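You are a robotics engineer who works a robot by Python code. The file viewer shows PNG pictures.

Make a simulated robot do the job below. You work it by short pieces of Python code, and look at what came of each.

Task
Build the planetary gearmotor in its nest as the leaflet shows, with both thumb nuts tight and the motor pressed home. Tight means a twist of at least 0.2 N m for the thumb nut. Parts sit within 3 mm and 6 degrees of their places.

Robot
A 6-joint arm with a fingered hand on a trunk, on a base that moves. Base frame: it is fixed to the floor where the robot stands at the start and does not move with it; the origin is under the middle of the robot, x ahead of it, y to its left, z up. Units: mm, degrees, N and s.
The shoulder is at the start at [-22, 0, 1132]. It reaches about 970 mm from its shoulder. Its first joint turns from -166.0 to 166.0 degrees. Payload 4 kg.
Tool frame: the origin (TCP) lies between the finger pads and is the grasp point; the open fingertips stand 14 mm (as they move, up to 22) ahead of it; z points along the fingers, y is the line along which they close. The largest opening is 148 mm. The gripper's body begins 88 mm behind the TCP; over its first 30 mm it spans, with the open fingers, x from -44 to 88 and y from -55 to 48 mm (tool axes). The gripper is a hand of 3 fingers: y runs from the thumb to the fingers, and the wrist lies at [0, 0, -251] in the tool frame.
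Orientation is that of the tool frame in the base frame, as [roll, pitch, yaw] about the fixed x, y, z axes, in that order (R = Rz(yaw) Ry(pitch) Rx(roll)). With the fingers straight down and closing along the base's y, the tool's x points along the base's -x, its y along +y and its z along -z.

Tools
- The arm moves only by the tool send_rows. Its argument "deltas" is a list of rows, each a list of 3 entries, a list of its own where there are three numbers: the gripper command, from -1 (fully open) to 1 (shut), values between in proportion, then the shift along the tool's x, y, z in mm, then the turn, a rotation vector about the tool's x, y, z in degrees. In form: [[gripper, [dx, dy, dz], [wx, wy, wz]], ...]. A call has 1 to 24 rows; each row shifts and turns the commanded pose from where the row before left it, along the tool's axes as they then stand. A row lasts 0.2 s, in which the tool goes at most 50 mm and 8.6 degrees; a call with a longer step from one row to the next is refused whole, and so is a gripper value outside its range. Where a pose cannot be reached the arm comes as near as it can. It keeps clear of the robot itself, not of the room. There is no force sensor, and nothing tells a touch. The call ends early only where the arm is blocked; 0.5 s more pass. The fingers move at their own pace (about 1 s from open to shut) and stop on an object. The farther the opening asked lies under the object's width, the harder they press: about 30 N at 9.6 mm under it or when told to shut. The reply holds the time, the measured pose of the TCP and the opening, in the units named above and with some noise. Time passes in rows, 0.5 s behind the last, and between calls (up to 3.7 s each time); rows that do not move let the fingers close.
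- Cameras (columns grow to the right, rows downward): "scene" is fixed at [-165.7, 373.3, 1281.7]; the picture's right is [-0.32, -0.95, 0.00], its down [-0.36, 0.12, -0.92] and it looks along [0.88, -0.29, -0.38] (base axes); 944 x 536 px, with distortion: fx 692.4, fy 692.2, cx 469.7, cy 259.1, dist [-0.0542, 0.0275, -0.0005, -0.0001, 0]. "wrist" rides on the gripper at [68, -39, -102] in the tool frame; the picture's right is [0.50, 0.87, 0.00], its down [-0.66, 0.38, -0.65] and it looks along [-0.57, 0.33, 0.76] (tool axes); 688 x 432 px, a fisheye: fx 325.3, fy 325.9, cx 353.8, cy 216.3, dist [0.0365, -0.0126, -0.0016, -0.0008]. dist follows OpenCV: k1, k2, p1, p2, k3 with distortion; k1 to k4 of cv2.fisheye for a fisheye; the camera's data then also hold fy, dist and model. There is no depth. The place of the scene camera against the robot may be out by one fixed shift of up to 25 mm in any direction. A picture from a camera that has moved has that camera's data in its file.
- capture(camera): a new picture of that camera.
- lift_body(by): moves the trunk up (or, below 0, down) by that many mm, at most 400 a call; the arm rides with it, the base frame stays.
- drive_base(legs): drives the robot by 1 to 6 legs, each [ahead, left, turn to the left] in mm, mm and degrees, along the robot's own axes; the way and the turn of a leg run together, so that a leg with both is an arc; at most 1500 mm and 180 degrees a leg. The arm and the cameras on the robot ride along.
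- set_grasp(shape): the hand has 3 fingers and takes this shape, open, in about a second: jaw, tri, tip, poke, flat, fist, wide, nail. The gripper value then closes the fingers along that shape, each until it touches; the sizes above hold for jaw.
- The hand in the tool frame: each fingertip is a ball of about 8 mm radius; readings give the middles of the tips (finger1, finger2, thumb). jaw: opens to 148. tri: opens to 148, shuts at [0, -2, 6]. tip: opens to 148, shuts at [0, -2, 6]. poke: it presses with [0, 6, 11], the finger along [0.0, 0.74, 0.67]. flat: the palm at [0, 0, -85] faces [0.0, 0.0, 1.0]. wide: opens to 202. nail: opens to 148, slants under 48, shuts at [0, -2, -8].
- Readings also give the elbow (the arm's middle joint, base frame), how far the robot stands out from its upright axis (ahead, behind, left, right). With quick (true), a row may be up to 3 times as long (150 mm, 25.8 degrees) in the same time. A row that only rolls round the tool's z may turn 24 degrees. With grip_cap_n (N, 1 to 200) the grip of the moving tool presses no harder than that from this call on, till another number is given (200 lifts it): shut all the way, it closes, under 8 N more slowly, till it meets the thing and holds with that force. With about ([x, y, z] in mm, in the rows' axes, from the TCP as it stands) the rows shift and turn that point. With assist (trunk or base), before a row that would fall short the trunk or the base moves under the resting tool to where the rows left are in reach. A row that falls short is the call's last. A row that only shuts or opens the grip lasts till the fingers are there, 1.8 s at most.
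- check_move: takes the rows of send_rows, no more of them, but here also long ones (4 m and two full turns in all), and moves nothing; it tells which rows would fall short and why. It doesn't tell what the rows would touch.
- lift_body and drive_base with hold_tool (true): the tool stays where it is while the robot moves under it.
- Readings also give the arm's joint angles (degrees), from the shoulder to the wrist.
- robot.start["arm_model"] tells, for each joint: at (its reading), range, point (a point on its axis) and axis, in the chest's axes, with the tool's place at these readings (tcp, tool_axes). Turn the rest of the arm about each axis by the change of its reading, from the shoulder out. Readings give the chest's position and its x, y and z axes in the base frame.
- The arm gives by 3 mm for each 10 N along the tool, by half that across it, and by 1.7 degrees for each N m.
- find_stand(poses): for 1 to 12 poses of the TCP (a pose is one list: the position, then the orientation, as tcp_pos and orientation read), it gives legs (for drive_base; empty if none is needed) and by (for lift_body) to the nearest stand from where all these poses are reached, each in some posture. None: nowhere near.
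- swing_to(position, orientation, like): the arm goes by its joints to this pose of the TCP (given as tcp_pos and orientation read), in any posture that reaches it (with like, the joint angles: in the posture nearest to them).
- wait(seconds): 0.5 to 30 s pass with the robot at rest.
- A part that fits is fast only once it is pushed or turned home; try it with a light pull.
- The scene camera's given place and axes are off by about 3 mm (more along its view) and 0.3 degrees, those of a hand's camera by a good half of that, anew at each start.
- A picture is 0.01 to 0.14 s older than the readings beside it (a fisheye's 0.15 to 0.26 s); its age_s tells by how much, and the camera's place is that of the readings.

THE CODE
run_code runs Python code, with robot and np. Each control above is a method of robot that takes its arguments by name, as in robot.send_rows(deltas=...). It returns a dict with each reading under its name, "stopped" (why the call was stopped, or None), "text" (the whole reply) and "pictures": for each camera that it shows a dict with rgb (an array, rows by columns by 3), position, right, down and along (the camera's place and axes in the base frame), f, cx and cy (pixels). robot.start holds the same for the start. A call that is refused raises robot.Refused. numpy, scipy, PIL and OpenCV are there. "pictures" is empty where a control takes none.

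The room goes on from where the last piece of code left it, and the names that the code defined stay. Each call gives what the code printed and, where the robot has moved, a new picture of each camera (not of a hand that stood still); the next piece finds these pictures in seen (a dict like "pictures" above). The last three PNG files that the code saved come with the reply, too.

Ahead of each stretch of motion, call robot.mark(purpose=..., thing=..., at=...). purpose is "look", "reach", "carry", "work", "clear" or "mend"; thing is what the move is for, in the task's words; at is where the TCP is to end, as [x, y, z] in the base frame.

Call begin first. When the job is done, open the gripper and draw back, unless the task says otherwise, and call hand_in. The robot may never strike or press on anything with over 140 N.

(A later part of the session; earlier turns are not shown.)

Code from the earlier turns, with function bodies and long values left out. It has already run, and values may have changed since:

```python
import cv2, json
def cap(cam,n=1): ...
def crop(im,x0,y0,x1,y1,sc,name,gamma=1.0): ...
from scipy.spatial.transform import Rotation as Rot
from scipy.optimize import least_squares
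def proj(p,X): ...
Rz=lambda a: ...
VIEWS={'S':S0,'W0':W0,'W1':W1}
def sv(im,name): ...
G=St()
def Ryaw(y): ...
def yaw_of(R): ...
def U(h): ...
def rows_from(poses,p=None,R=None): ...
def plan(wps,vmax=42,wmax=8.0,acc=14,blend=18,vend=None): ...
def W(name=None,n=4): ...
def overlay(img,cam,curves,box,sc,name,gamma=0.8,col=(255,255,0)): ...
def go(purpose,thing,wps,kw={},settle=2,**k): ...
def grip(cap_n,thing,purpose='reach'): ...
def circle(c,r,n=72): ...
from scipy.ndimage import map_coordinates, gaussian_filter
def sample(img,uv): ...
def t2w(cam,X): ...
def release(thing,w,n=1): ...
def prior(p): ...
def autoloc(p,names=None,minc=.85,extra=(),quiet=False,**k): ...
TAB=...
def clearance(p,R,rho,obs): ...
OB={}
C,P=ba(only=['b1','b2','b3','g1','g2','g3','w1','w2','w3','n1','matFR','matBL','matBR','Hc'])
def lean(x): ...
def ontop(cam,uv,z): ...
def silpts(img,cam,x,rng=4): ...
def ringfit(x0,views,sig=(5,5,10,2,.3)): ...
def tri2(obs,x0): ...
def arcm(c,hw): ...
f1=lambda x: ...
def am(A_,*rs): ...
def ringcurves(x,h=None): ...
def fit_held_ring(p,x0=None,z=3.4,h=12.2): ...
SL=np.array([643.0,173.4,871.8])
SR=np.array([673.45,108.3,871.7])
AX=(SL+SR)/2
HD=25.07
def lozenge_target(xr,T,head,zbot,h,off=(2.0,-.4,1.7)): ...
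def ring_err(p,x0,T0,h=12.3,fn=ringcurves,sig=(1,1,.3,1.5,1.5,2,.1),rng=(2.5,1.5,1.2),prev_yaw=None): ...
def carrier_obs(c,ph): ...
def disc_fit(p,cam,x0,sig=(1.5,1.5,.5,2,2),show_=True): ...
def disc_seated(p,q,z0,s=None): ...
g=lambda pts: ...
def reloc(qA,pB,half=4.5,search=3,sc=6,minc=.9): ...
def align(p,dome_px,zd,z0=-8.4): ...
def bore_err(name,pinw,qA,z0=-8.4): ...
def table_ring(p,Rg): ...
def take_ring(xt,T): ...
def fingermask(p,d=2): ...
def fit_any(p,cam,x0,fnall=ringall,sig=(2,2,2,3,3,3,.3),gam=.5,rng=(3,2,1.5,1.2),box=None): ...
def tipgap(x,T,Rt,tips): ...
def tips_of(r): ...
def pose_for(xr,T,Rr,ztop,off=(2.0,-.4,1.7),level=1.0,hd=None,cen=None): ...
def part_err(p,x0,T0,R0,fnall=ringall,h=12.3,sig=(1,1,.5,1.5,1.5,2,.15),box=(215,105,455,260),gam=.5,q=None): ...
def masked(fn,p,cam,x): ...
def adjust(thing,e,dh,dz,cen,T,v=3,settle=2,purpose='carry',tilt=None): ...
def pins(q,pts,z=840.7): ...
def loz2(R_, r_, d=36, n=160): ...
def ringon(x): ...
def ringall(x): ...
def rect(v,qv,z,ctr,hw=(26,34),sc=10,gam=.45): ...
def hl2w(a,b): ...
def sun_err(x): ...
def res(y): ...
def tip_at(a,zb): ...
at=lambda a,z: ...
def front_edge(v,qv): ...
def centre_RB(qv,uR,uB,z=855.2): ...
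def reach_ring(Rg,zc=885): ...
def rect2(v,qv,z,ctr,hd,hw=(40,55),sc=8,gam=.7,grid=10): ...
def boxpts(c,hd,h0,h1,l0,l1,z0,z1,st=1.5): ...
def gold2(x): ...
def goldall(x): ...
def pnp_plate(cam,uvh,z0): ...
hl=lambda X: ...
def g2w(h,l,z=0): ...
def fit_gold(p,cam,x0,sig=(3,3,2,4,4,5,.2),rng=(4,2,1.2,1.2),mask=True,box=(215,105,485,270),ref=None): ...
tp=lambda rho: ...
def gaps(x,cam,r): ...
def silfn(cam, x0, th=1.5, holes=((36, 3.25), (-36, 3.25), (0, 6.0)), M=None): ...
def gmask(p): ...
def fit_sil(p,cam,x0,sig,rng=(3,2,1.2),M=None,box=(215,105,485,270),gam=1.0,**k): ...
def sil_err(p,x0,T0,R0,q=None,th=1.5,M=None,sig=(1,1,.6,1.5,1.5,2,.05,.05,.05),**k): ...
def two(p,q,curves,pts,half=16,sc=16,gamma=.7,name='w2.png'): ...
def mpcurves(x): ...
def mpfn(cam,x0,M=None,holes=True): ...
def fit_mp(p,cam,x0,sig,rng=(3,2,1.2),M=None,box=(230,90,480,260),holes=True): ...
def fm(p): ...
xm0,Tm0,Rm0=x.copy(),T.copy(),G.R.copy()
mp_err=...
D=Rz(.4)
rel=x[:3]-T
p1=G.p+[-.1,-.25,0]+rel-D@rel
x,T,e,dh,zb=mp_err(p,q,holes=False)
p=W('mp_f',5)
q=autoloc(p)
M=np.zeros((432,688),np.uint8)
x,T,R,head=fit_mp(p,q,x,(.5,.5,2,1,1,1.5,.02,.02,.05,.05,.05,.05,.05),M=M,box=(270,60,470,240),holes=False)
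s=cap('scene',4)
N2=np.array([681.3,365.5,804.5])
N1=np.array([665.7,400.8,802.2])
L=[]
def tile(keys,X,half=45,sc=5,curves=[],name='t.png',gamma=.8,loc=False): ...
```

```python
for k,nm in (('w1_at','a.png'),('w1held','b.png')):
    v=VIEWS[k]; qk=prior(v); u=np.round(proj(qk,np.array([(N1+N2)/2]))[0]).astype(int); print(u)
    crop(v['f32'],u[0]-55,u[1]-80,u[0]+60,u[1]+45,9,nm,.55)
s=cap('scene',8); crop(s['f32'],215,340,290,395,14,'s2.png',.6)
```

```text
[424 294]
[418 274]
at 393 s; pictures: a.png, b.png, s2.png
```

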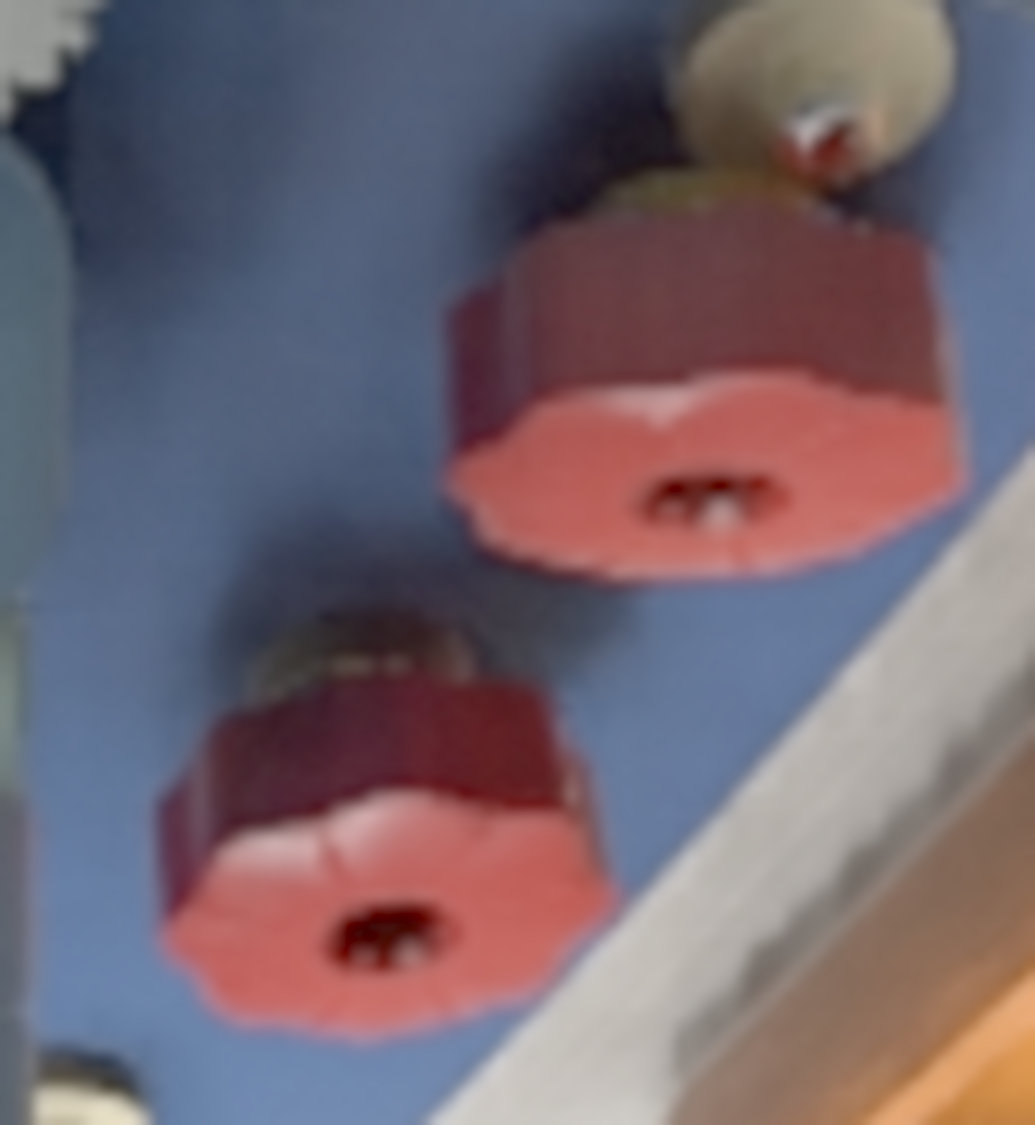

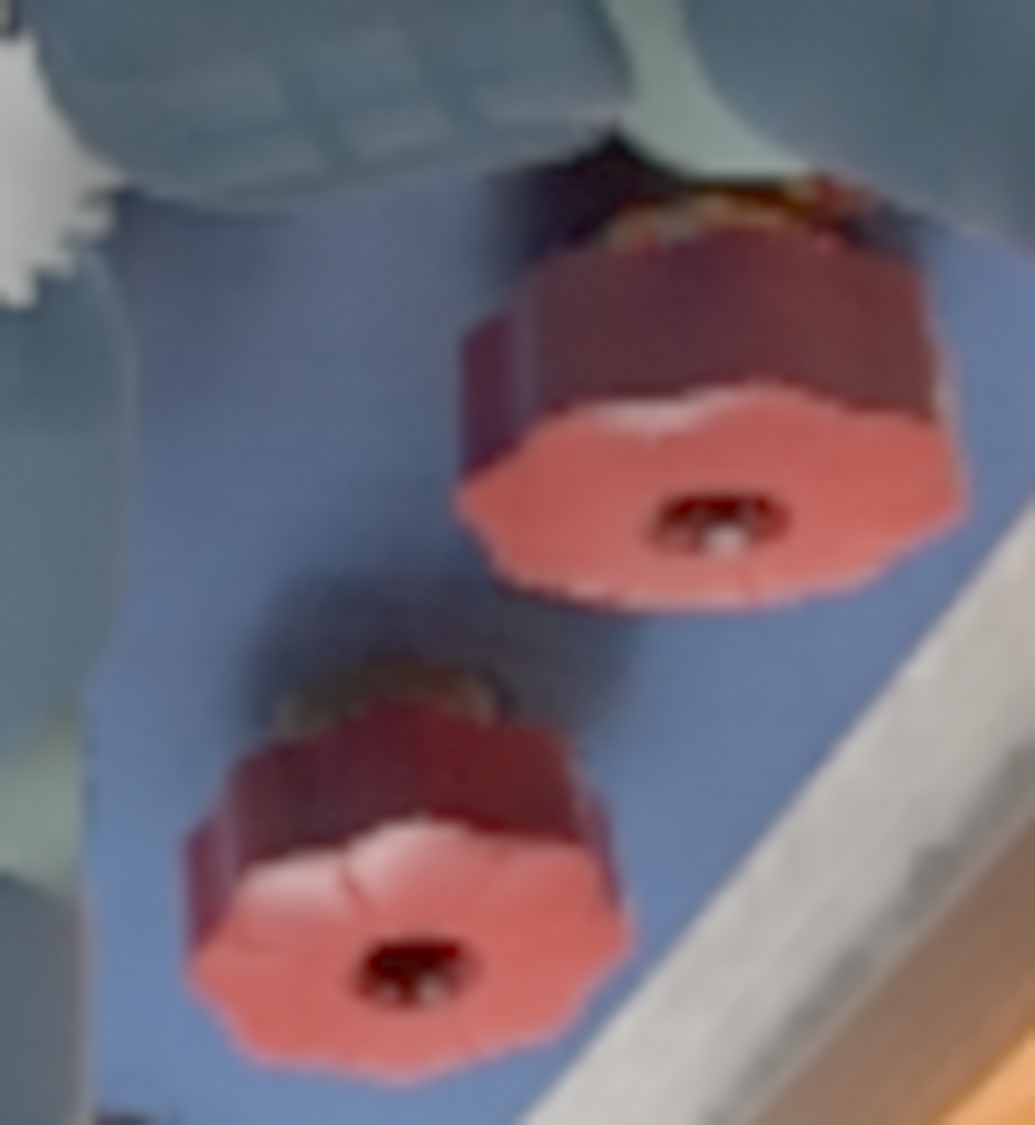

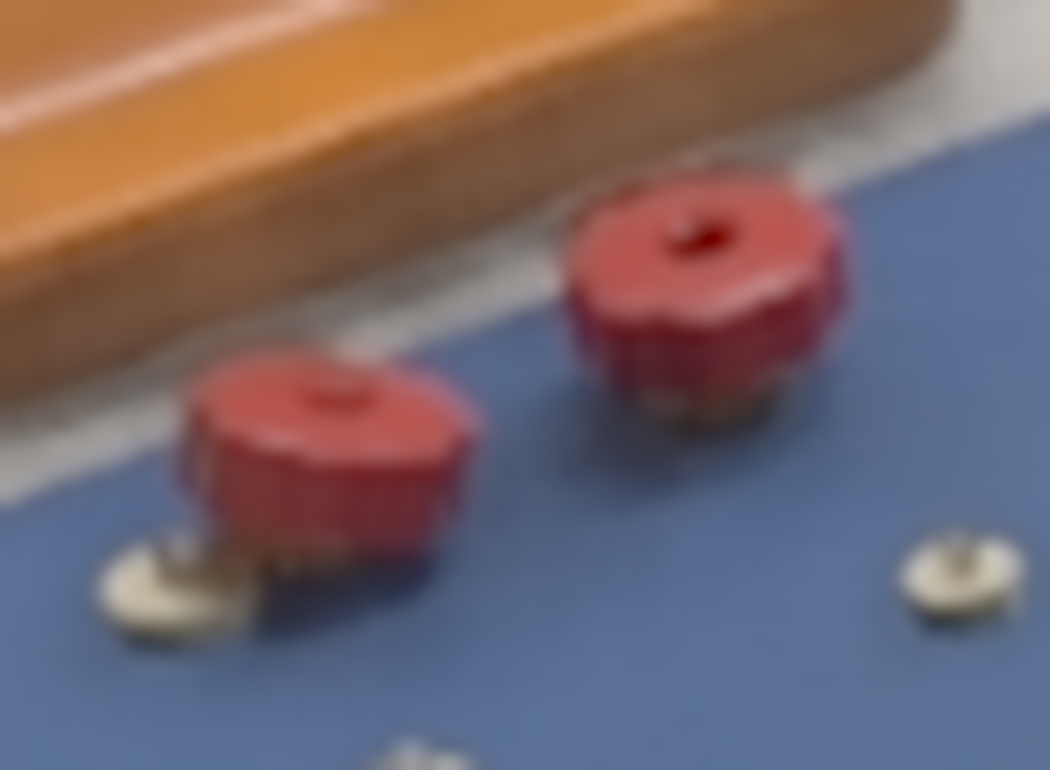

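```python
TH=np.linspace(0,2*np.pi,96,endpoint=False)
def nutcurves(x,sh):
    # x: top centre(3), tilt rx, ry (deg), phase ; sh: r0, amp, H, rhole
    Rm=Rot.from_rotvec(np.radians([x[3],x[4],0])).as_matrix()@Rz(x[5])
    r_=sh[0]+sh[1]*np.cos(8*TH); O=np.c_[r_*np.cos(TH),r_*np.sin(TH),0*TH]
    return [O@Rm.T+x[:3],(O-[0,0,sh[2]])@Rm.T+x[:3],circle((0,0,0),sh[3],24)@Rm.T+x[:3]],Rm
def redness(im): 
    im=im+6; return (255*(im[...,0]-im[...,2])/(im.sum(-1))).astype(np.float32)
def nutmasks(x,sh,cam,im):
    cs,Rm=nutcurves(x,sh); cl=Rm.T@(cam['position']-x[:3]); a=np.arctan2(cl[1],cl[0]); f=np.cos(TH-a)-sh[0]/max(np.hypot(cl[0],cl[1]),sh[0]+1)
    ms=[(abs(f)>.15)*1.,(f>.35)*.6,np.cos(np.linspace(0,2*np.pi,24,endpoint=False)-a)*0+1.]
    # only where the nut is really seen: red just inside the curve
    for i,c_ in enumerate(cs):
        cen=c_.mean(0); ins=c_+(cen-c_)*.15 if i==0 else c_+Rm[:,2]*2 if i==1 else c_+(c_-cen)*.6
        for X,sg in ((ins,1),):
            uv=proj(cam,X); col=sample(im,uv); ms[i]=ms[i]*(col[:,0]>1.5*col[:,1])*(col[:,0]>1.2*col[:,2])
    return ms
def fit_nuts(views,xs,sh,sig=(2,2,2,8,8,10),ssh=(1,.5,2,.5),soff=.7,rng=(4,3,2,1.2)):
    n=len(xs); x0=np.r_[np.ravel(xs),sh,np.zeros(3*len(views))]; sg=np.r_[np.tile(sig,n),ssh,np.ones(3*len(views))*soff]; y=x0.copy()
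    for R_ in rng:
        items=[]
        for vi,(im,cam) in enumerate(views):
            off=y[6*n+4+3*vi:][:3]; g2=(255*(im/255)**.6).astype(np.float32)
            for k in range(n):
                x=y[6*k:6*k+6].copy(); x[:3]+=off; s_=y[6*n:6*n+4]
                for ci,(cu,m) in enumerate(zip(nutcurves(x,s_)[0],nutmasks(x,s_,cam,im))):
                    if m.sum()<2: continue
                    uv=proj(cam,cu); t=np.roll(uv,-2,0)-np.roll(uv,2,0); t/=np.linalg.norm(t,axis=1)[:,None]+1e-9; nn=np.stack([t[:,1],-t[:,0]],1)
                    s=np.arange(-R_,R_+.01,.1); pts=uv[:,None]+nn[:,None]*s[None,:,None]
                    g=np.linalg.norm(sample(g2,pts+nn[:,None]*.7)-sample(g2,pts-nn[:,None]*.7),axis=-1); g=gaussian_filter(g,(0,3)); j=g.argmax(1); mag=g.max(1)
                    items.append((vi,k,ci,uv+nn*s[j][:,None],nn,m*(mag>4)*(j>0)*(j<len(s)-1)*np.minimum(1,mag/15)))
        def f(y):
            out=[]; cache={}
            for vi,k,ci,tg,nn,wt in items:
                if k not in cache: cache[k]=nutcurves(y[6*k:6*k+6],y[6*n:6*n+4])[0]
                out.append(((proj(views[vi][1],cache[k][ci]+y[6*n+4+3*vi:][:3])-tg)*nn).sum(1)*wt/.4)
            return np.r_[np.concatenate(out),(y-x0)/sg]
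        r_=least_squares(f,y,loss='soft_l1'); y=r_.x
    wt=np.concatenate([it[5] for it in items]); e=r_.fun[:len(wt)][wt>0]*.4
    return y[:6*n].reshape(n,6),y[6*n:6*n+4],y[6*n+4:].reshape(-1,3),float(np.sqrt(np.mean(e**2)))
keys=['w1_at','w1held','w3_at','g3_at','w2_at','g1_at','W8','b2s','W11']
cams={k:prior(VIEWS[k]) for k in keys}
for k in keys:
    v=VIEWS[k]; print(k,end=' '); 
    try: cams[k]=autoloc(v)
    except Exception as ex: print(ex)
xs=np.array([np.r_[N1,0,0,0],np.r_[N2,0,0,0]]); sh=np.array([13.3,.6,11,3.6])
ims=[]
for k in keys:
    qk=cams[k]; u=np.clip(np.round(proj(qk,np.array([(N1+N2)/2]))[0]).astype(int),75,[688-75,432-75])
    ims.append(overlay(VIEWS[k]['f32'],qk,sum([nutcurves(x_,sh)[0] for x_ in xs],[]),(u[0]-75,u[1]-75,u[0]+75,u[1]+75),3,None))
sv(np.vstack([np.hstack(ims[i:i+3]) for i in (0,3,6)]),'t.png')
```

```text
w1_at no landmarks
w1held no landmarks
w3_at no landmarks
g3_at no landmarks
w2_at no landmarks
g1_at   loc shift [-0.36 -0.17 -0.02] [ 0.03  0.02 -0.  ] {'matFL': 0.02}
W8   loc shift [-1.54 -0.58 -1.12] [0.07 0.05 0.04] {'bsFL': 0.06}
b2s no landmarks
W11   loc shift [-0.34 -0.86  0.03] [ 0.05 -0.12  0.01] {'bsFL': 0.02, 'bsFR': 0.06}
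at 393 s; pictures: t.png
```

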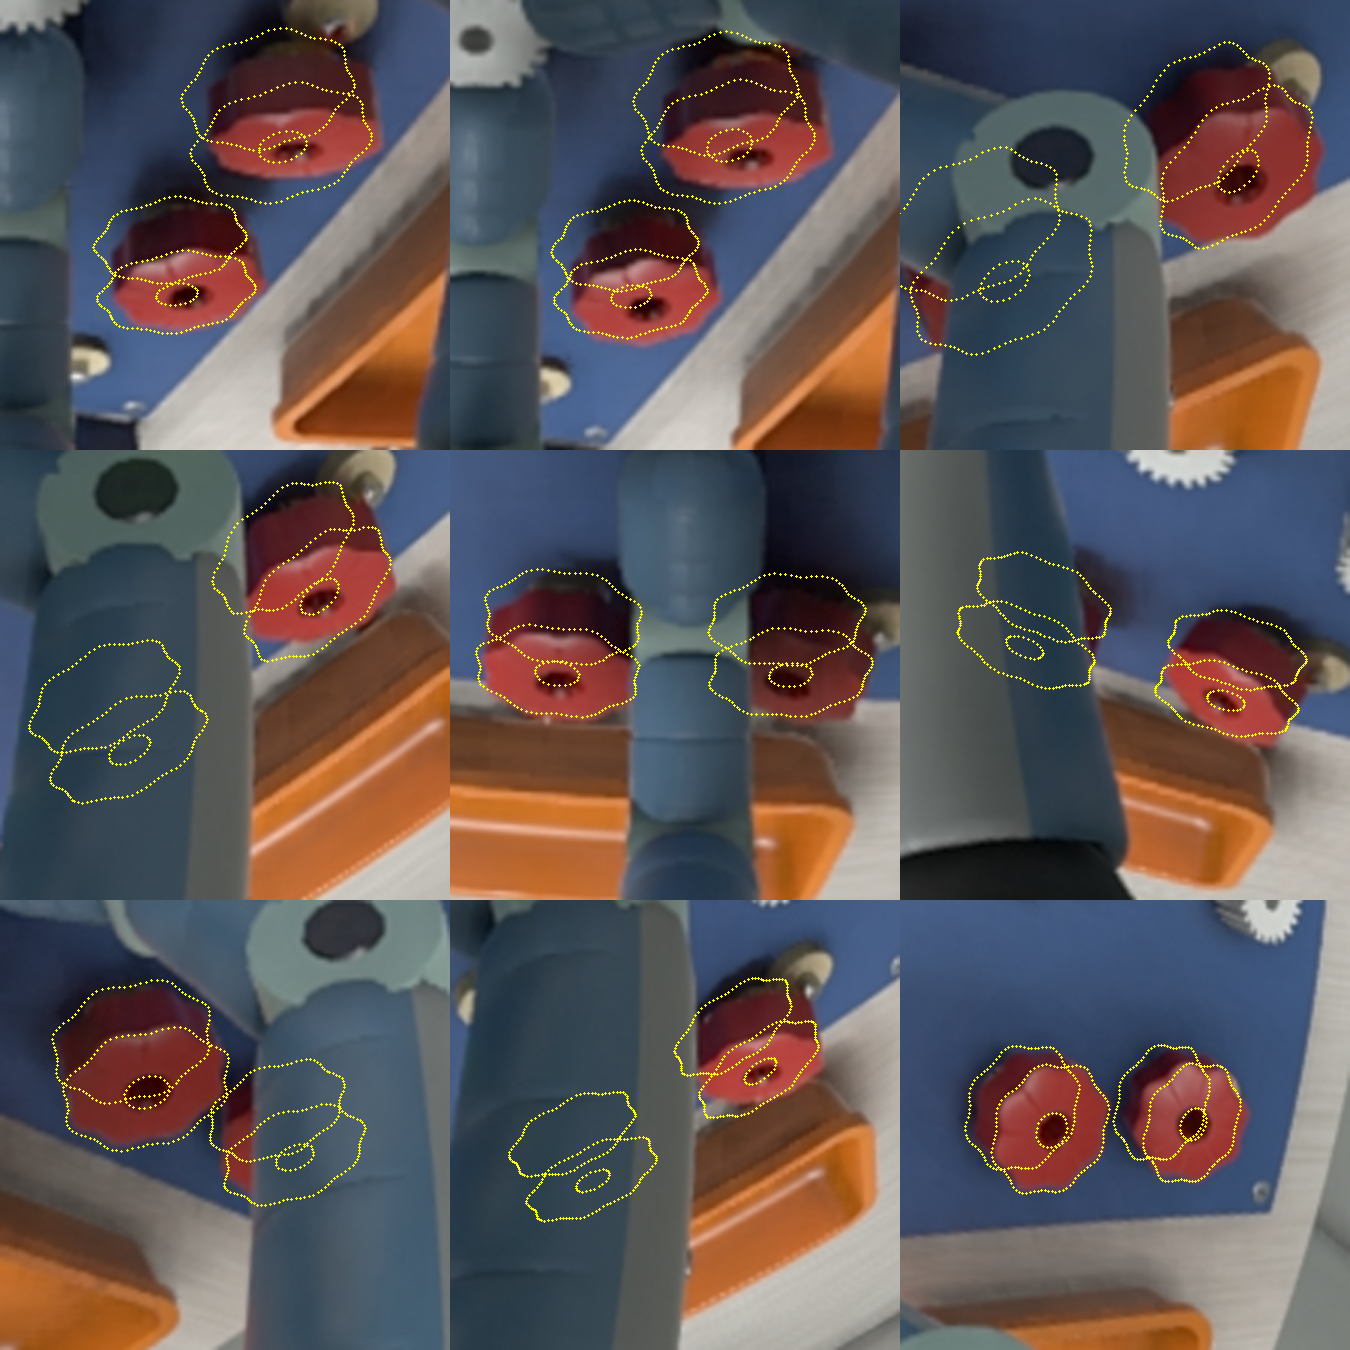

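```python
def showN(xs,sh,offs,keys=keys):
    ims=[]
    for k,o in zip(keys,offs):
        qk=cams[k]; u=np.clip(np.round(proj(qk,np.array([(N1+N2)/2]))[0]).astype(int),75,[688-75,432-75])
        ims.append(overlay(VIEWS[k]['f32'],qk,sum([[c_[::2]+o for c_ in nutcurves(x_,sh)[0]] for x_ in xs],[]),(u[0]-75,u[1]-75,u[0]+75,u[1]+75),3,None,gamma=.6))
    sv(np.vstack([np.hstack(ims[i:i+3]) for i in (0,3,6)]),'t.png')
def shifted(cam,d): c_=dict(cam); c_['position']=cam['position']-np.array(d); return c_
# first offsets from the dark hole
for k in ('w1_at','w1held'):
    qk=cams[k]; im=VIEWS[k]['f32']; dd=[]
    for N in (N1,N2):
        u=proj(qk,N[None])[0]; x0,y0=np.round(u).astype(int)-[6,5]; sub=im[y0:y0+14,x0:x0+24,0]; w_=np.clip(np.percentile(sub,60)-25-sub,0,None)
        yy,xx_=np.mgrid[:14,:24]; uc=np.array([x0+(w_*xx_).sum()/w_.sum(),y0+(w_*yy).sum()/w_.sum()]); dd.append(np.ravel(ontop(qk,uc,N[2]))-N)
    print(k,dd); cams[k]=shifted(qk,np.mean(dd,0))
vs=[(VIEWS[k]['f32'],cams[k]) for k in keys]
best=None
for ph1 in (0,15,30):
    xs0_=np.array([np.r_[N1,16,8,ph1],np.r_[N2,0,0,ph1]])
    res=fit_nuts(vs,xs0_,[12.5,.5,10,3.5],rng=(5,3,2,1.2)); print(res[0].round(1),res[1].round(2),round(res[3],3))
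    if best is None or res[3]<best[3]: best=res
showN(*best[:3]); print(best[2].round(1))
```

```text
w1_at [array([2.04, 0.79, 0.  ]), array([1.99, 0.93, 0.  ])]
w1held [array([4.34, 0.34, 0.  ]), array([ 5.02, -0.58,  0.  ])]
[[666.4 401.5 801.6  16.5   8.5  -1.7]
 [681.8 366.6 804.1   0.1  -0.4   2.1]] [12.88  0.56  9.05  2.84] 0.33
[[666.1 401.4 801.8  16.3   8.9  43.3]
 [681.5 366.5 804.2   0.3   0.2  21.3]] [13.35 -0.05  9.22  2.9 ] 0.388
[[666.3 401.4 801.8  16.5   8.8  33.4]
 [681.6 366.5 804.2   0.2   0.1  25.7]] [13.67 -0.14  9.22  2.99] 0.398
[[-1.1 -0.1  0.5]
 [-4.1  1.5  3.1]
 [ 1.4  1.2 -0.4]
 [ 1.1  0.2 -0.5]
 [ 1.4  0.3 -0. ]
 [ 0.3 -0.7 -0.1]
 [-0.5 -0.9 -0.7]
 [ 0.2  0.1  0. ]
 [-0.7 -0.7  0.1]]
at 393 s; pictures: t.png
```

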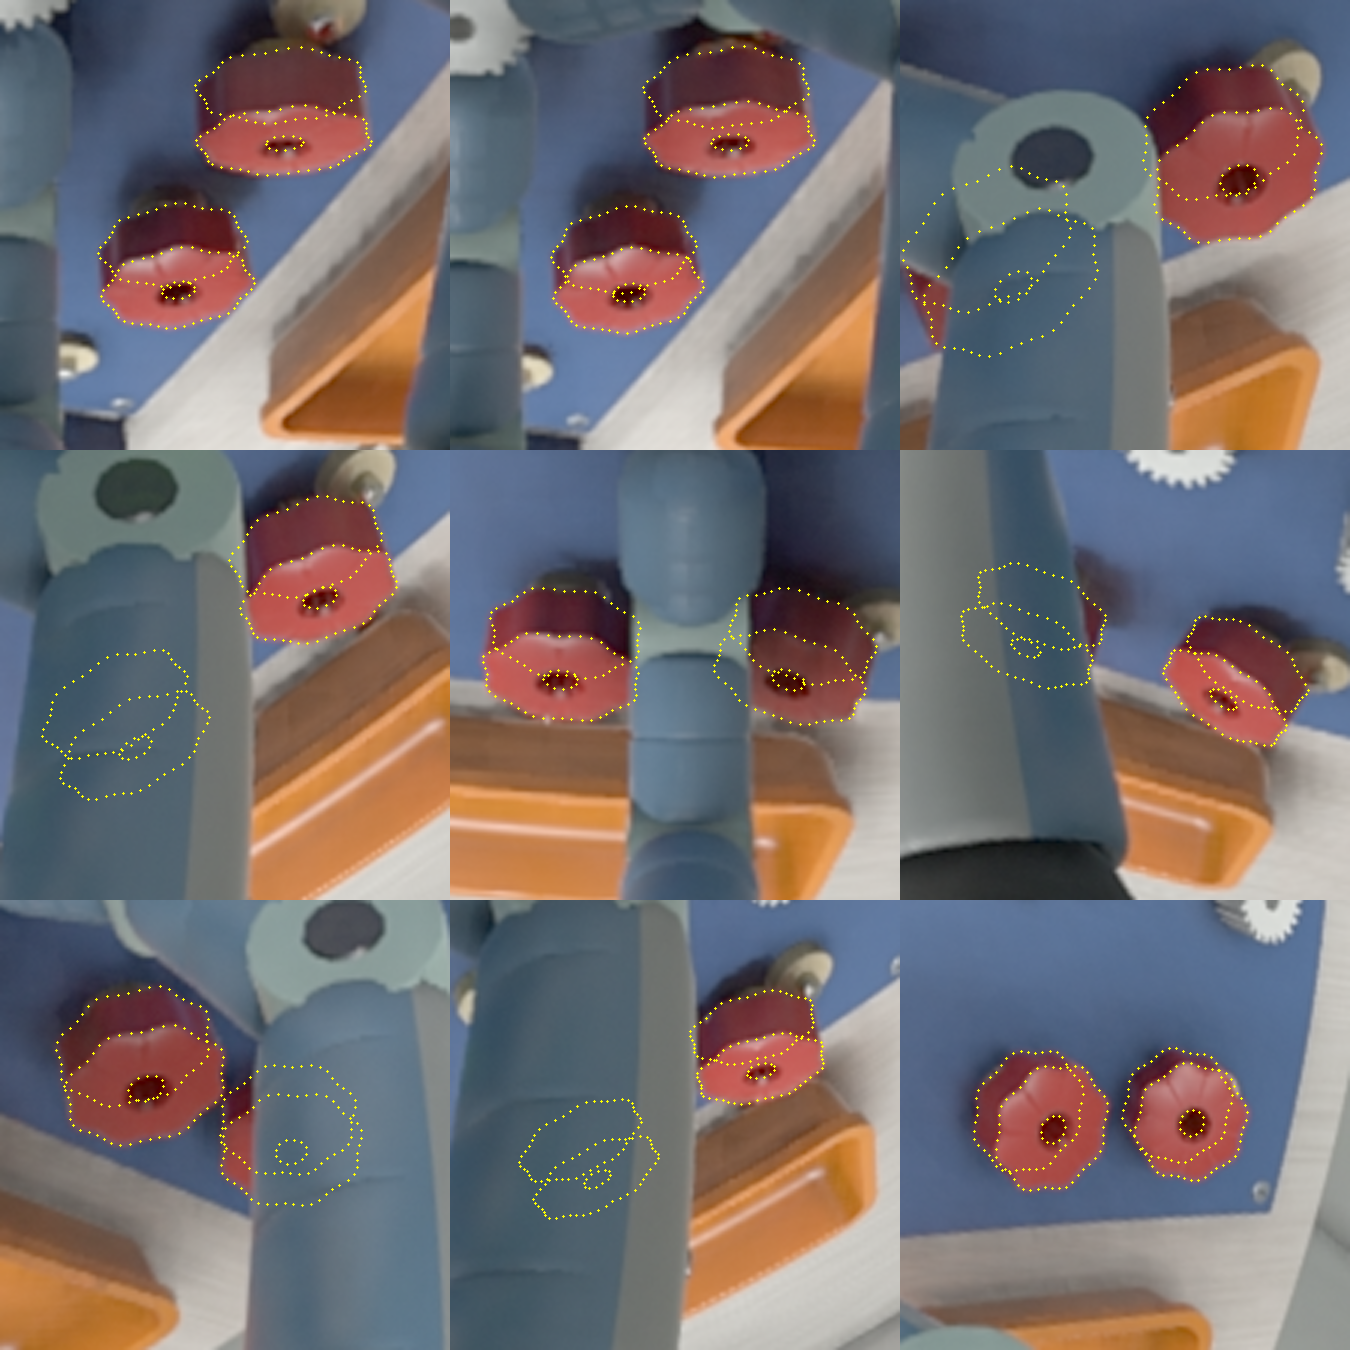

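```python
XN,SHN=best[0].copy(),best[1].copy(); offs=best[2]
print(TAB); print(OB.keys()); print({k:np.round(v,1) for k,v in P.items() if k[0] in 'wn' or 'tray' in k})
v=VIEWS['w1_at']; qk=cams['w1_at']; cur=[]
for x_ in XN:
    Rm=nutcurves(x_,SHN)[1]
    cur+=[circle((0,0,-14),7,40)@Rm.T+x_[:3]+offs[0]]
u=[424,294]
overlay(v['f32'],qk,cur,(u[0]-55,u[1]-90,u[0]+60,u[1]+35),9,'a.png',gamma=.45)
v=VIEWS['w2_at']; qk=cams['w2_at']; cur=[c_-offs[0]+offs[4] for c_ in cur]; u=proj(qk,np.array([(N1+N2)/2]))[0].astype(int)
overlay(v['f32'],qk,cur,(u[0]-70,u[1]-50,u[0]+85,u[1]+35),8,'b.png',gamma=.45)
```

```text
{'F': array([[  5.7,  22.4,  -6.2,  37.9, -36.8],
       [ 15.3,  31.7,  -7.3,  46.5, -37.5],
       [ 25.7,  41.5,  -7.8,  53.5, -39.4],
       [ 48.5,  60.7, -11.2,  64.6, -44.7],
       [ 82. ,  78.5, -14.6,  67. , -46.3]]), 'T': array([[  6. ,  16. , -12. ,  39. , -36. ],
       [ 15.3,  25.3, -12.4,  47.8, -37.4],
       [ 26. ,  36.9, -13. ,  56.6, -40. ],
       [ 49. ,  54.4, -14.5,  67.1, -45.2],
       [ 82. ,  79. , -15. ,  66.5, -46. ]])}
dict_keys(['pb3', 'pg3', 'pg2', 'pw2', 'pw3', 'pb1', 'pb2', 'n1', 'n2', 'studL', 'studR', 'pg1', 'pw1'])
{'nh': array([658.3, 141.3, 801.5]), 'nsFL': array([610.1, 172.6, 801.7]), 'nsFR': array([649.5,  85.1, 801.7]), 'nsBL': array([666.7, 198.2, 801.7]), 'nsBR': array([706. , 110.5, 801.9]), 'nbFR': array([646.1,  76.5, 780.7]), 'nbFL': array([602.1, 174.8, 780.4]), 'w3': array([675.4, 294.7, 794.7]), 'n2': array([681.2, 365.9, 804.3]), 'w2': array([622.7, 357.7, 794.7]), 'n1': array([665.7, 400.8, 802.2]), 'w1': array([614.7, 396.3, 798.7])}
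at 393 s; pictures: a.png, b.png
```

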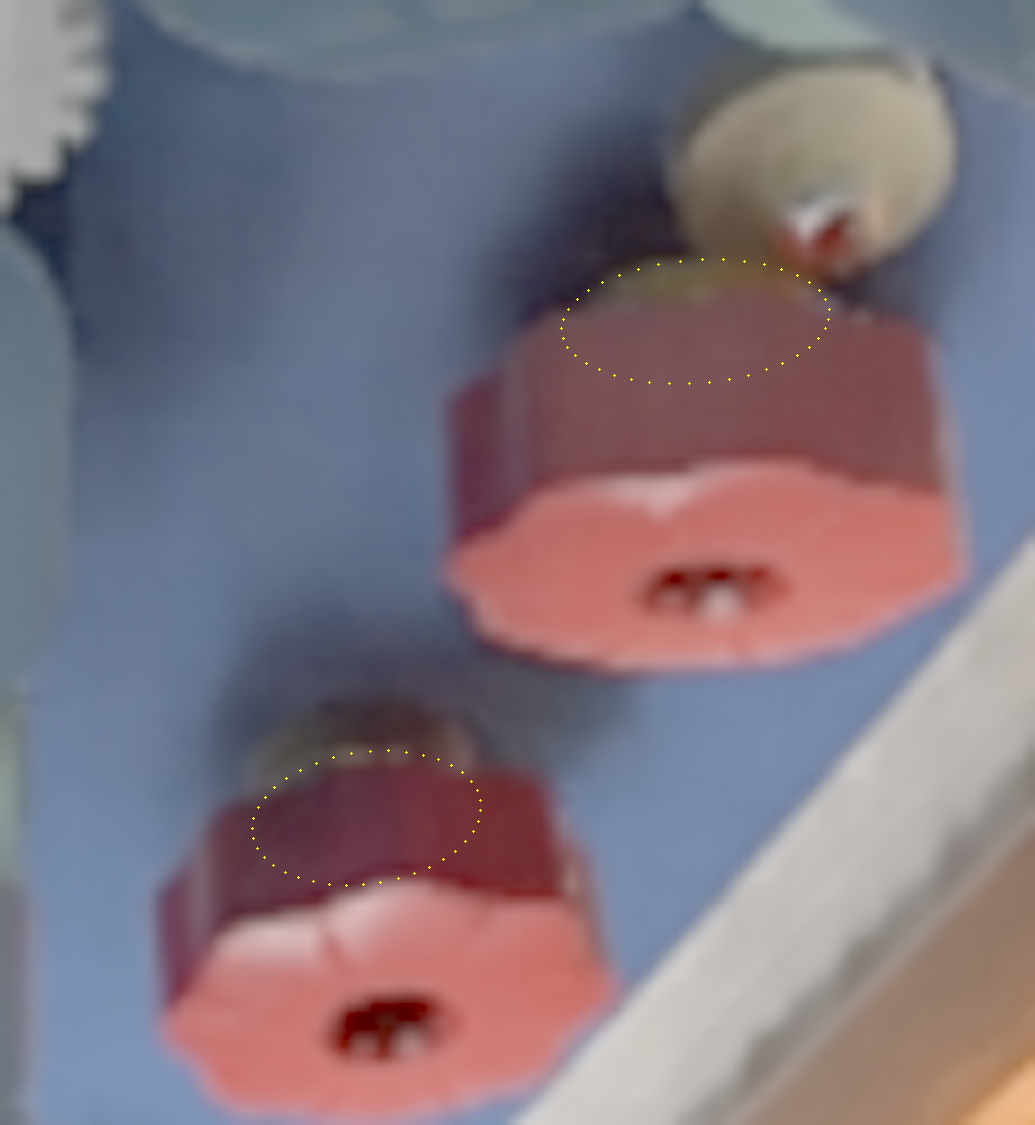

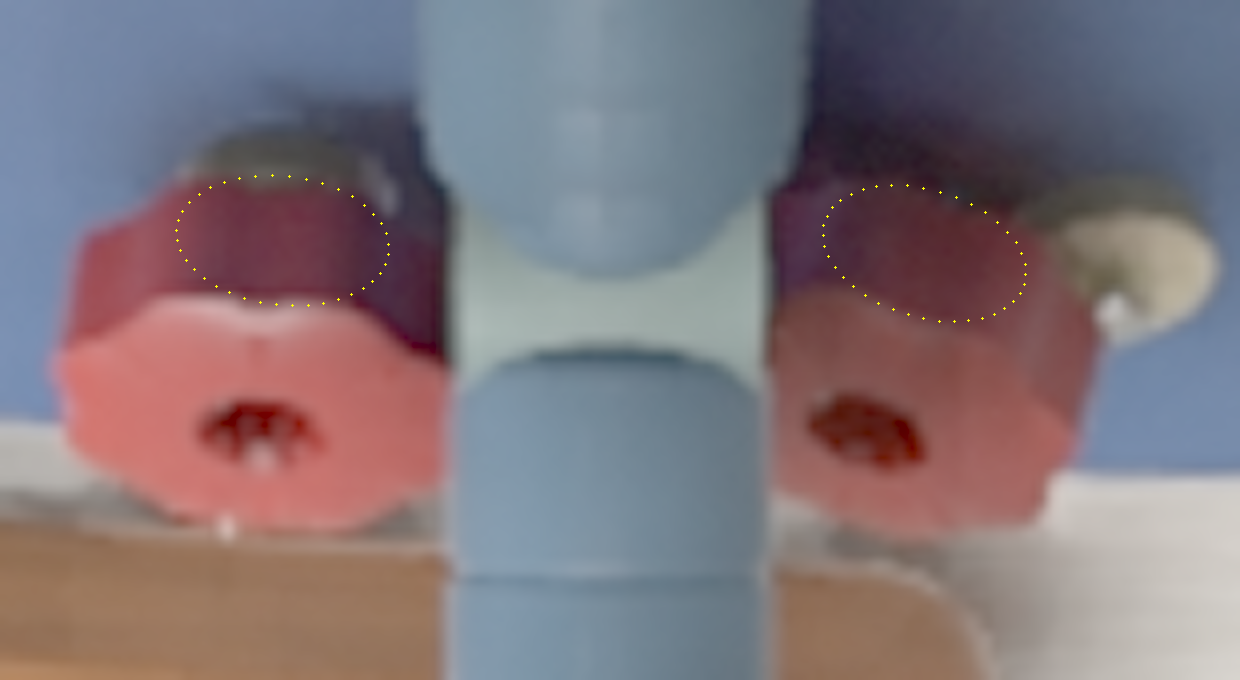

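```python
OFFMAT=np.array([1.2,-.6,1.2])
cn=XN[1][:3]+[0,0,-4+6.2]-OFFMAT
BLK=np.array([[779,97,813.]])+np.linspace(0,230,24)[:,None]*U(114.3)
wps=[dict(p=[670,240,893],yaw=203.8,w=50,b=50),dict(p=cn+[0,0,48],w=38,b=25),dict(p=cn+[0,0,17],v=16)]
ps=plan(wps); print(len(ps),[np.round(p_[0]).tolist() for p_ in ps])
print(clearance(cn+OFFMAT,Ryaw(203.8),27,{'n1':np.vstack(nutcurves(XN[0],SHN)[0])}))
r=go('reach','thumb nut',wps,settle=3,kw=dict(grip_cap_n=200))
p=W('n2_a',5); q=prior(p)
overlay(p['f32'],q,sum([[c_[::2] for c_ in nutcurves(x_,SHN)[0]] for x_ in XN],[]),(280,110,470,250),6,'wz.png')
```

```text
10 [[664.0, 143.0, 896.0], [665.0, 169.0, 895.0], [668.0, 207.0, 893.0], [671.0, 247.0, 888.0], [674.0, 286.0, 878.0], [677.0, 325.0, 866.0], [679.0, 354.0, 857.0], [680.0, 366.0, 847.0], [681.0, 367.0, 833.0], [681.0, 367.0, 822.0]]
(np.float64(12.3), 'n1')
t 396.1 tcp [680.5 366.4 821.8] cmd [680.57 367.23 822.09] err [-0.07 -0.83 -0.29] rot err [0.1  0.26 0.4 ] yaw 203.8 w 37.8 stopped None
   tips [[23.0, 12.7, 6.4], [-23.8, 13.3, 5.9], [0.2, -27.3, 6.1]] q [-22.7, 53.9, 0.0, 72.8, -3.4, 46.8, -64.5]
at 396 s; pictures: scene, wrist, wz.png
```

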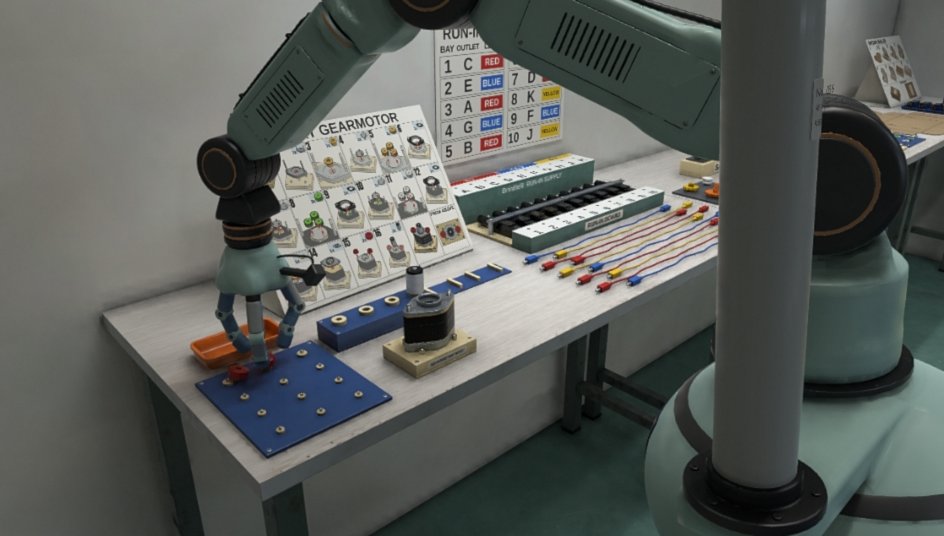

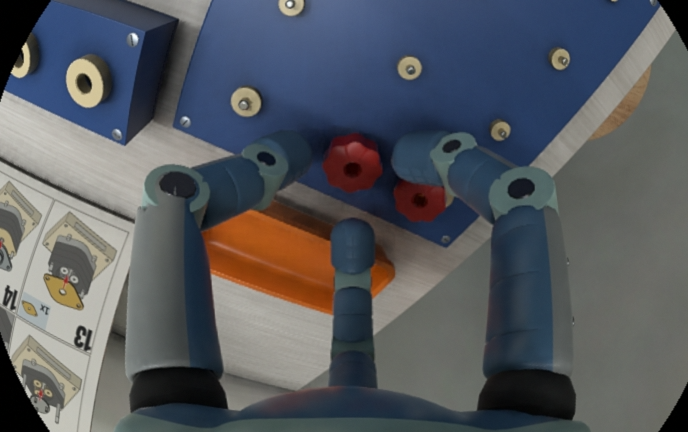

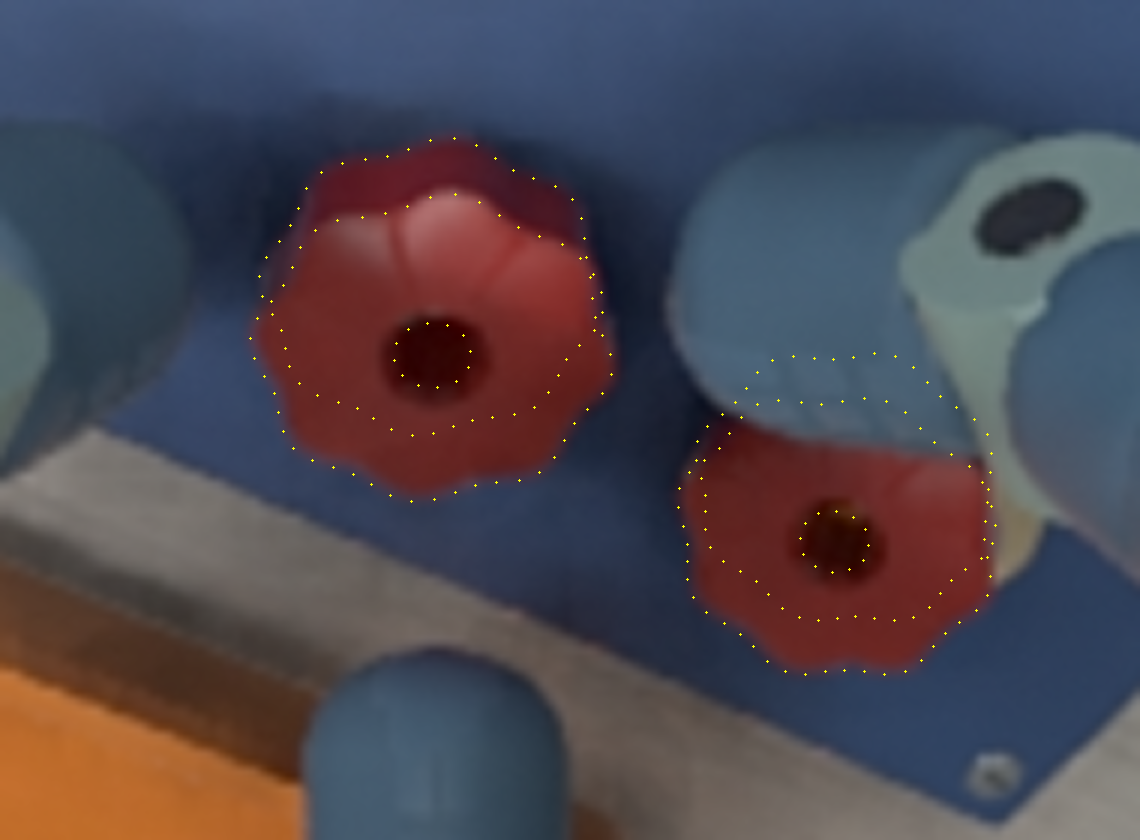

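```python
SHN[3]=3.9
res=fit_nuts([(p['f32'],q)],XN,SHN,sig=(1,1,.7,1,1,3),ssh=(.2,.2,.5,.5),soff=.7,rng=(2,1.5,1.2)); print(res)
T=t2w(q,[0,0,0]); xn=res[0][1].copy(); xn[:3]+=res[2][0]; print('nut-TCP',xn[:3]-T,T-G.p)
XN1=res[0][0].copy(); SHN=res[1].copy()
d=xn[:3]+[0,0,2.2]-T
if np.linalg.norm(d[:2])<2.5 and -19<d[2]<-14:
    r=go('reach','thumb nut',[dict(p=G.p+[d[0],d[1],-4],v=6,b=2),dict(p=G.p+d,w=34,v=5)],settle=1,acc=5)
    r=grip(7,'thumb nut')
    p=W('n2_b',4); q=prior(p)
    res=fit_nuts([(p['f32'],q)],xn[None],SHN,sig=(1,1,1,3,3,6),ssh=(.05,.05,.1,.1),soff=.01,rng=(3,2,1.2)); T=t2w(q,[0,0,0]); print(res[0],res[3],'rel',res[0][0][:3]-T)
    overlay(p['f32'],q,[c_[::2] for c_ in nutcurves(res[0][0],SHN)[0]],(290,120,420,240),8,'wz.png')
```

```text
(array([[666.39, 401.6 , 801.52,  14.87,   9.23,  -1.15],
       [681.51, 366.55, 804.1 ,  -0.73,   0.79,   1.57]]), array([12.85,  0.62,  8.59,  4.14]), array([[-0.14,  0.02, -0.08]]), 0.269118925157174)
nut-TCP [ -0.24  -1.27 -20.04] [1.04 0.6  1.97]
t 397.4 tcp [680.3 365.2 804.4] cmd [680.33 365.97 804.25] err [-0.03 -0.77  0.15] rot err [0.1  0.26 0.4 ] yaw 203.8 w 34.3 stopped None
   tips [[21.1, 13.0, 5.8], [-21.7, 12.3, 6.0], [0.1, -25.2, 5.5]] q [-22.5, 55.7, 0.0, 72.4, -3.5, 45.4, -64.6]
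t 398.7 tcp [680.3 365.2 804.5] cmd [680.33 365.97 804.25] err [-0.03 -0.77  0.25] rot err [0.1  0.26 0.4 ] yaw 203.8 w 23.0 stopped None
   tips [[17.1, 9.7, 5.6], [-17.3, 10.2, 5.0], [0.0, -16.5, 4.9]] q [-22.5, 55.7, 0.0, 72.5, -3.5, 45.3, -64.6]
[[680.92 367.24 804.94  -0.47   1.88   1.88]] 0.282069668852399 rel [-0.44  0.63 -1.31]
at 399 s; pictures: scene, wrist, wz.png
```

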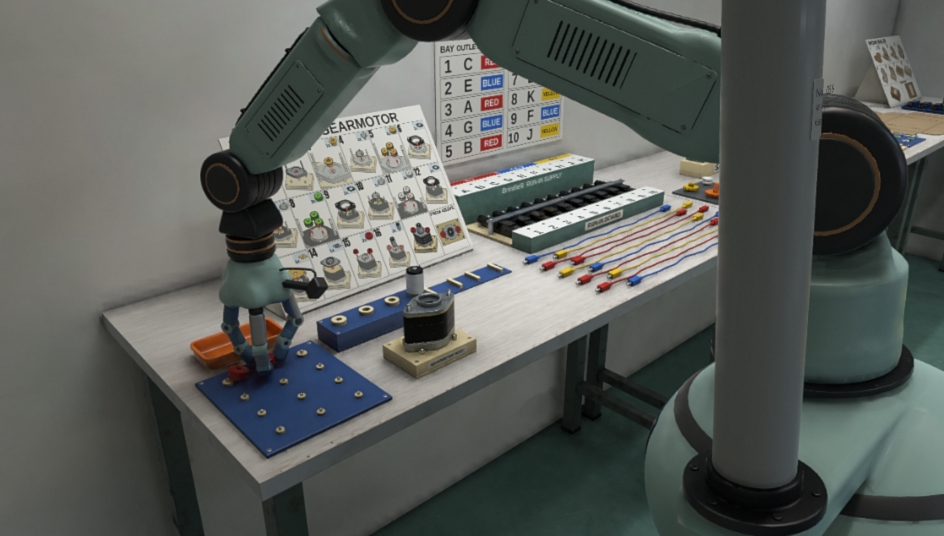

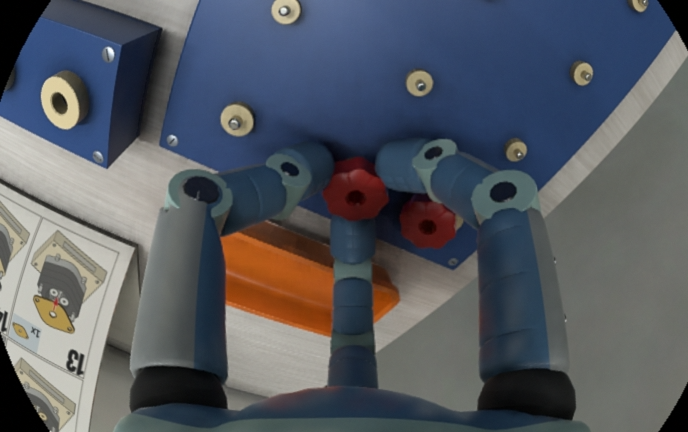

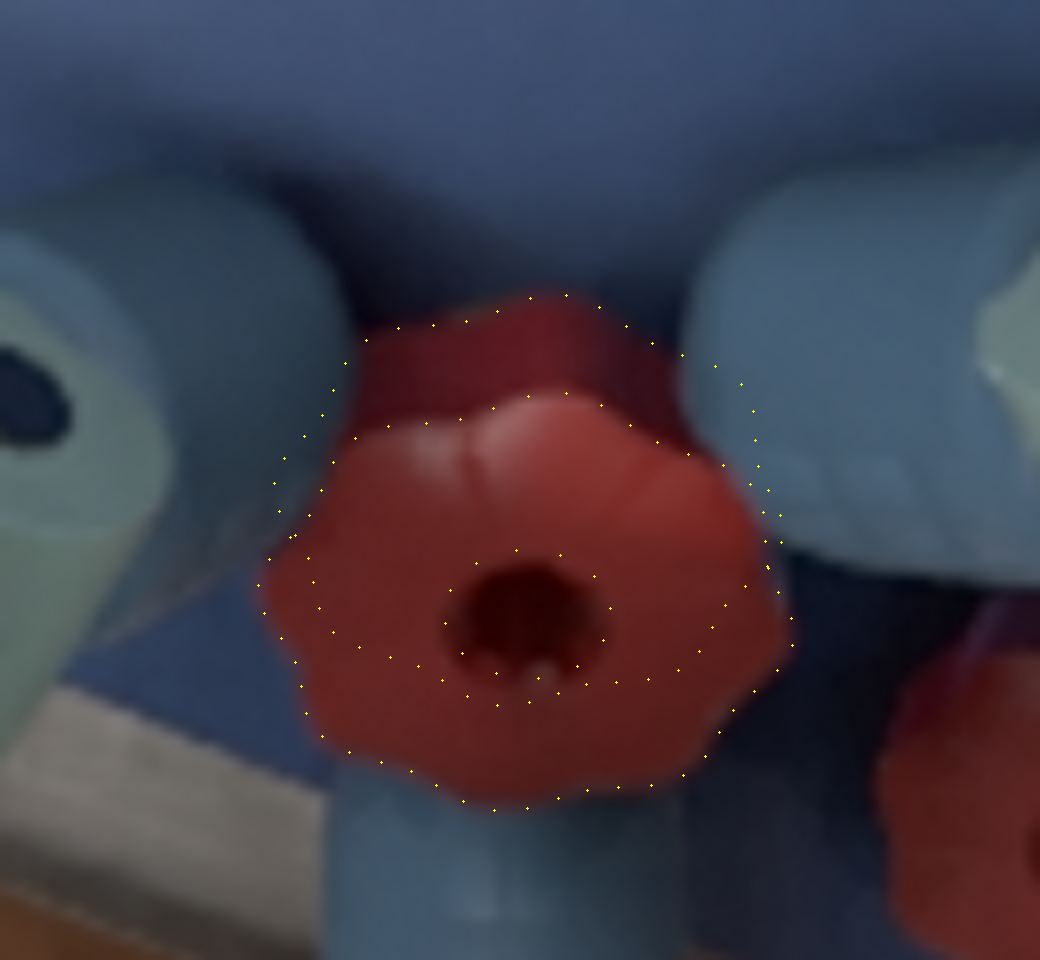

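```python
def nut_in_hand(p,q,xprev,sig=(1,1,1,2,2,5),show=True):
    res=fit_nuts([(p['f32'],q)],np.array(xprev)[None],SHN,sig=sig,ssh=(.05,.05,.1,.1),soff=.01,rng=(3,2,1.2)); x=res[0][0]; T=t2w(q,[0,0,0])
    print('  nut',x.round(2),'rel',(x[:3]-T).round(2),'tool',(p['cmd'][1].T@(x[:3]-T)).round(2),'e',round(res[3],2),'off',(T-p['cmd'][0]).round(2))
    if show: overlay(p['f32'],q,[c_[::2] for c_ in nutcurves(x,SHN)[0]],(290,120,420,240),8,'wz.png')
    return x,T
relT=G.R.T@(res[0][0][:3]-T); ph0=res[0][0][5]-yaw_of(G.R); print(relT,ph0)
Y0=284
R1=Ryaw(Y0); c=SL+[0,0,14+3]-R1@relT-np.array([1.6,-.6,1.7]); print(c)
wps=[dict(p=G.p+[0,0,22],v=8,b=10),dict(p=[672,325,880],yaw=228,v=32,b=40),dict(p=c+[0,10,12],yaw=Y0,v=32,b=12),dict(p=c,v=6)]
ps=plan(wps,acc=8); print(len(ps),[np.round(p_[0]).tolist() for p_ in ps])
ck=robot.check_move(deltas=rows_from(ps))['text']; print(ck[:200])
if ck.startswith('every row'):
    r=go('carry','thumb nut',wps,settle=3,acc=8)
    print([l for l in r['text'].split('\n') if 'allow' in l])
    p=W('n2_c',5); q=autoloc(p); T=t2w(q,[0,0,0])
    x,T=nut_in_hand(p,q,np.r_[T+G.R@relT,0,0,ph0+Y0]); print('stud-nut',SL-x[:3]+[0,0,14])
```

```text
[0.15 0.75 1.31] -201.9220572725905
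[642.09 174.33 888.41]
19 [[680.0, 366.0, 811.0], [680.0, 366.0, 818.0], [680.0, 365.0, 825.0], [679.0, 361.0, 832.0], [678.0, 353.0, 843.0], [676.0, 343.0, 857.0], [673.0, 329.0, 871.0], [669.0, 312.0, 880.0], [665.0, 294.0, 885.0], [661.0, 275.0, 887.0], [657.0, 256.0, 890.0], [653.0, 237.0, 893.0], [649.0, 218.0, 896.0], [646.0, 202.0, 898.0], [644.0, 191.0, 899.0], [642.0, 185.0, 899.0], [642.0, 181.0, 896.0], [642.0, 177.0, 892.0], [642.0, 174.0, 888.0]]
every row is in reach
fingertips at the last pose, as now bent (base frame): [[637.0, 154.0, 884.0], [629.0, 187.0, 885.0], [659.0, 177.0, 885.0]]
t 403.2 tcp [642.4 172.3 889.2] cmd [642.09 174.33 888.41] err [ 0.31 -2.03  0.79] rot err [-0.1  -0.02  0.1 ] yaw 284.0 w 23.3 stopped None
   tips [[17.2, 9.3, 5.6], [-16.9, 8.9, 4.7], [0.0, -18.1, 4.3]] q [-10.3, 28.8, 0.0, 112.2, -2.7, 32.0, -156.9]
["joints allow a turn about the tool's z of: [330.0, -10.0]"]
  loc shift [ 0.01 -0.21 -0.17] [0.03 0.02 0.02] {'bsFL': 0.03}
  nut [642.59 173.71 887.74  -1.06  -1.    81.97] rel [-0.93  0.33 -2.32] tool [-0.54  0.83  2.32] e 0.35 off [ 1.43 -0.95  1.65]
stud-nut [ 0.41 -0.31 -1.94]
at 403 s; pictures: scene, wrist, wz.png
```

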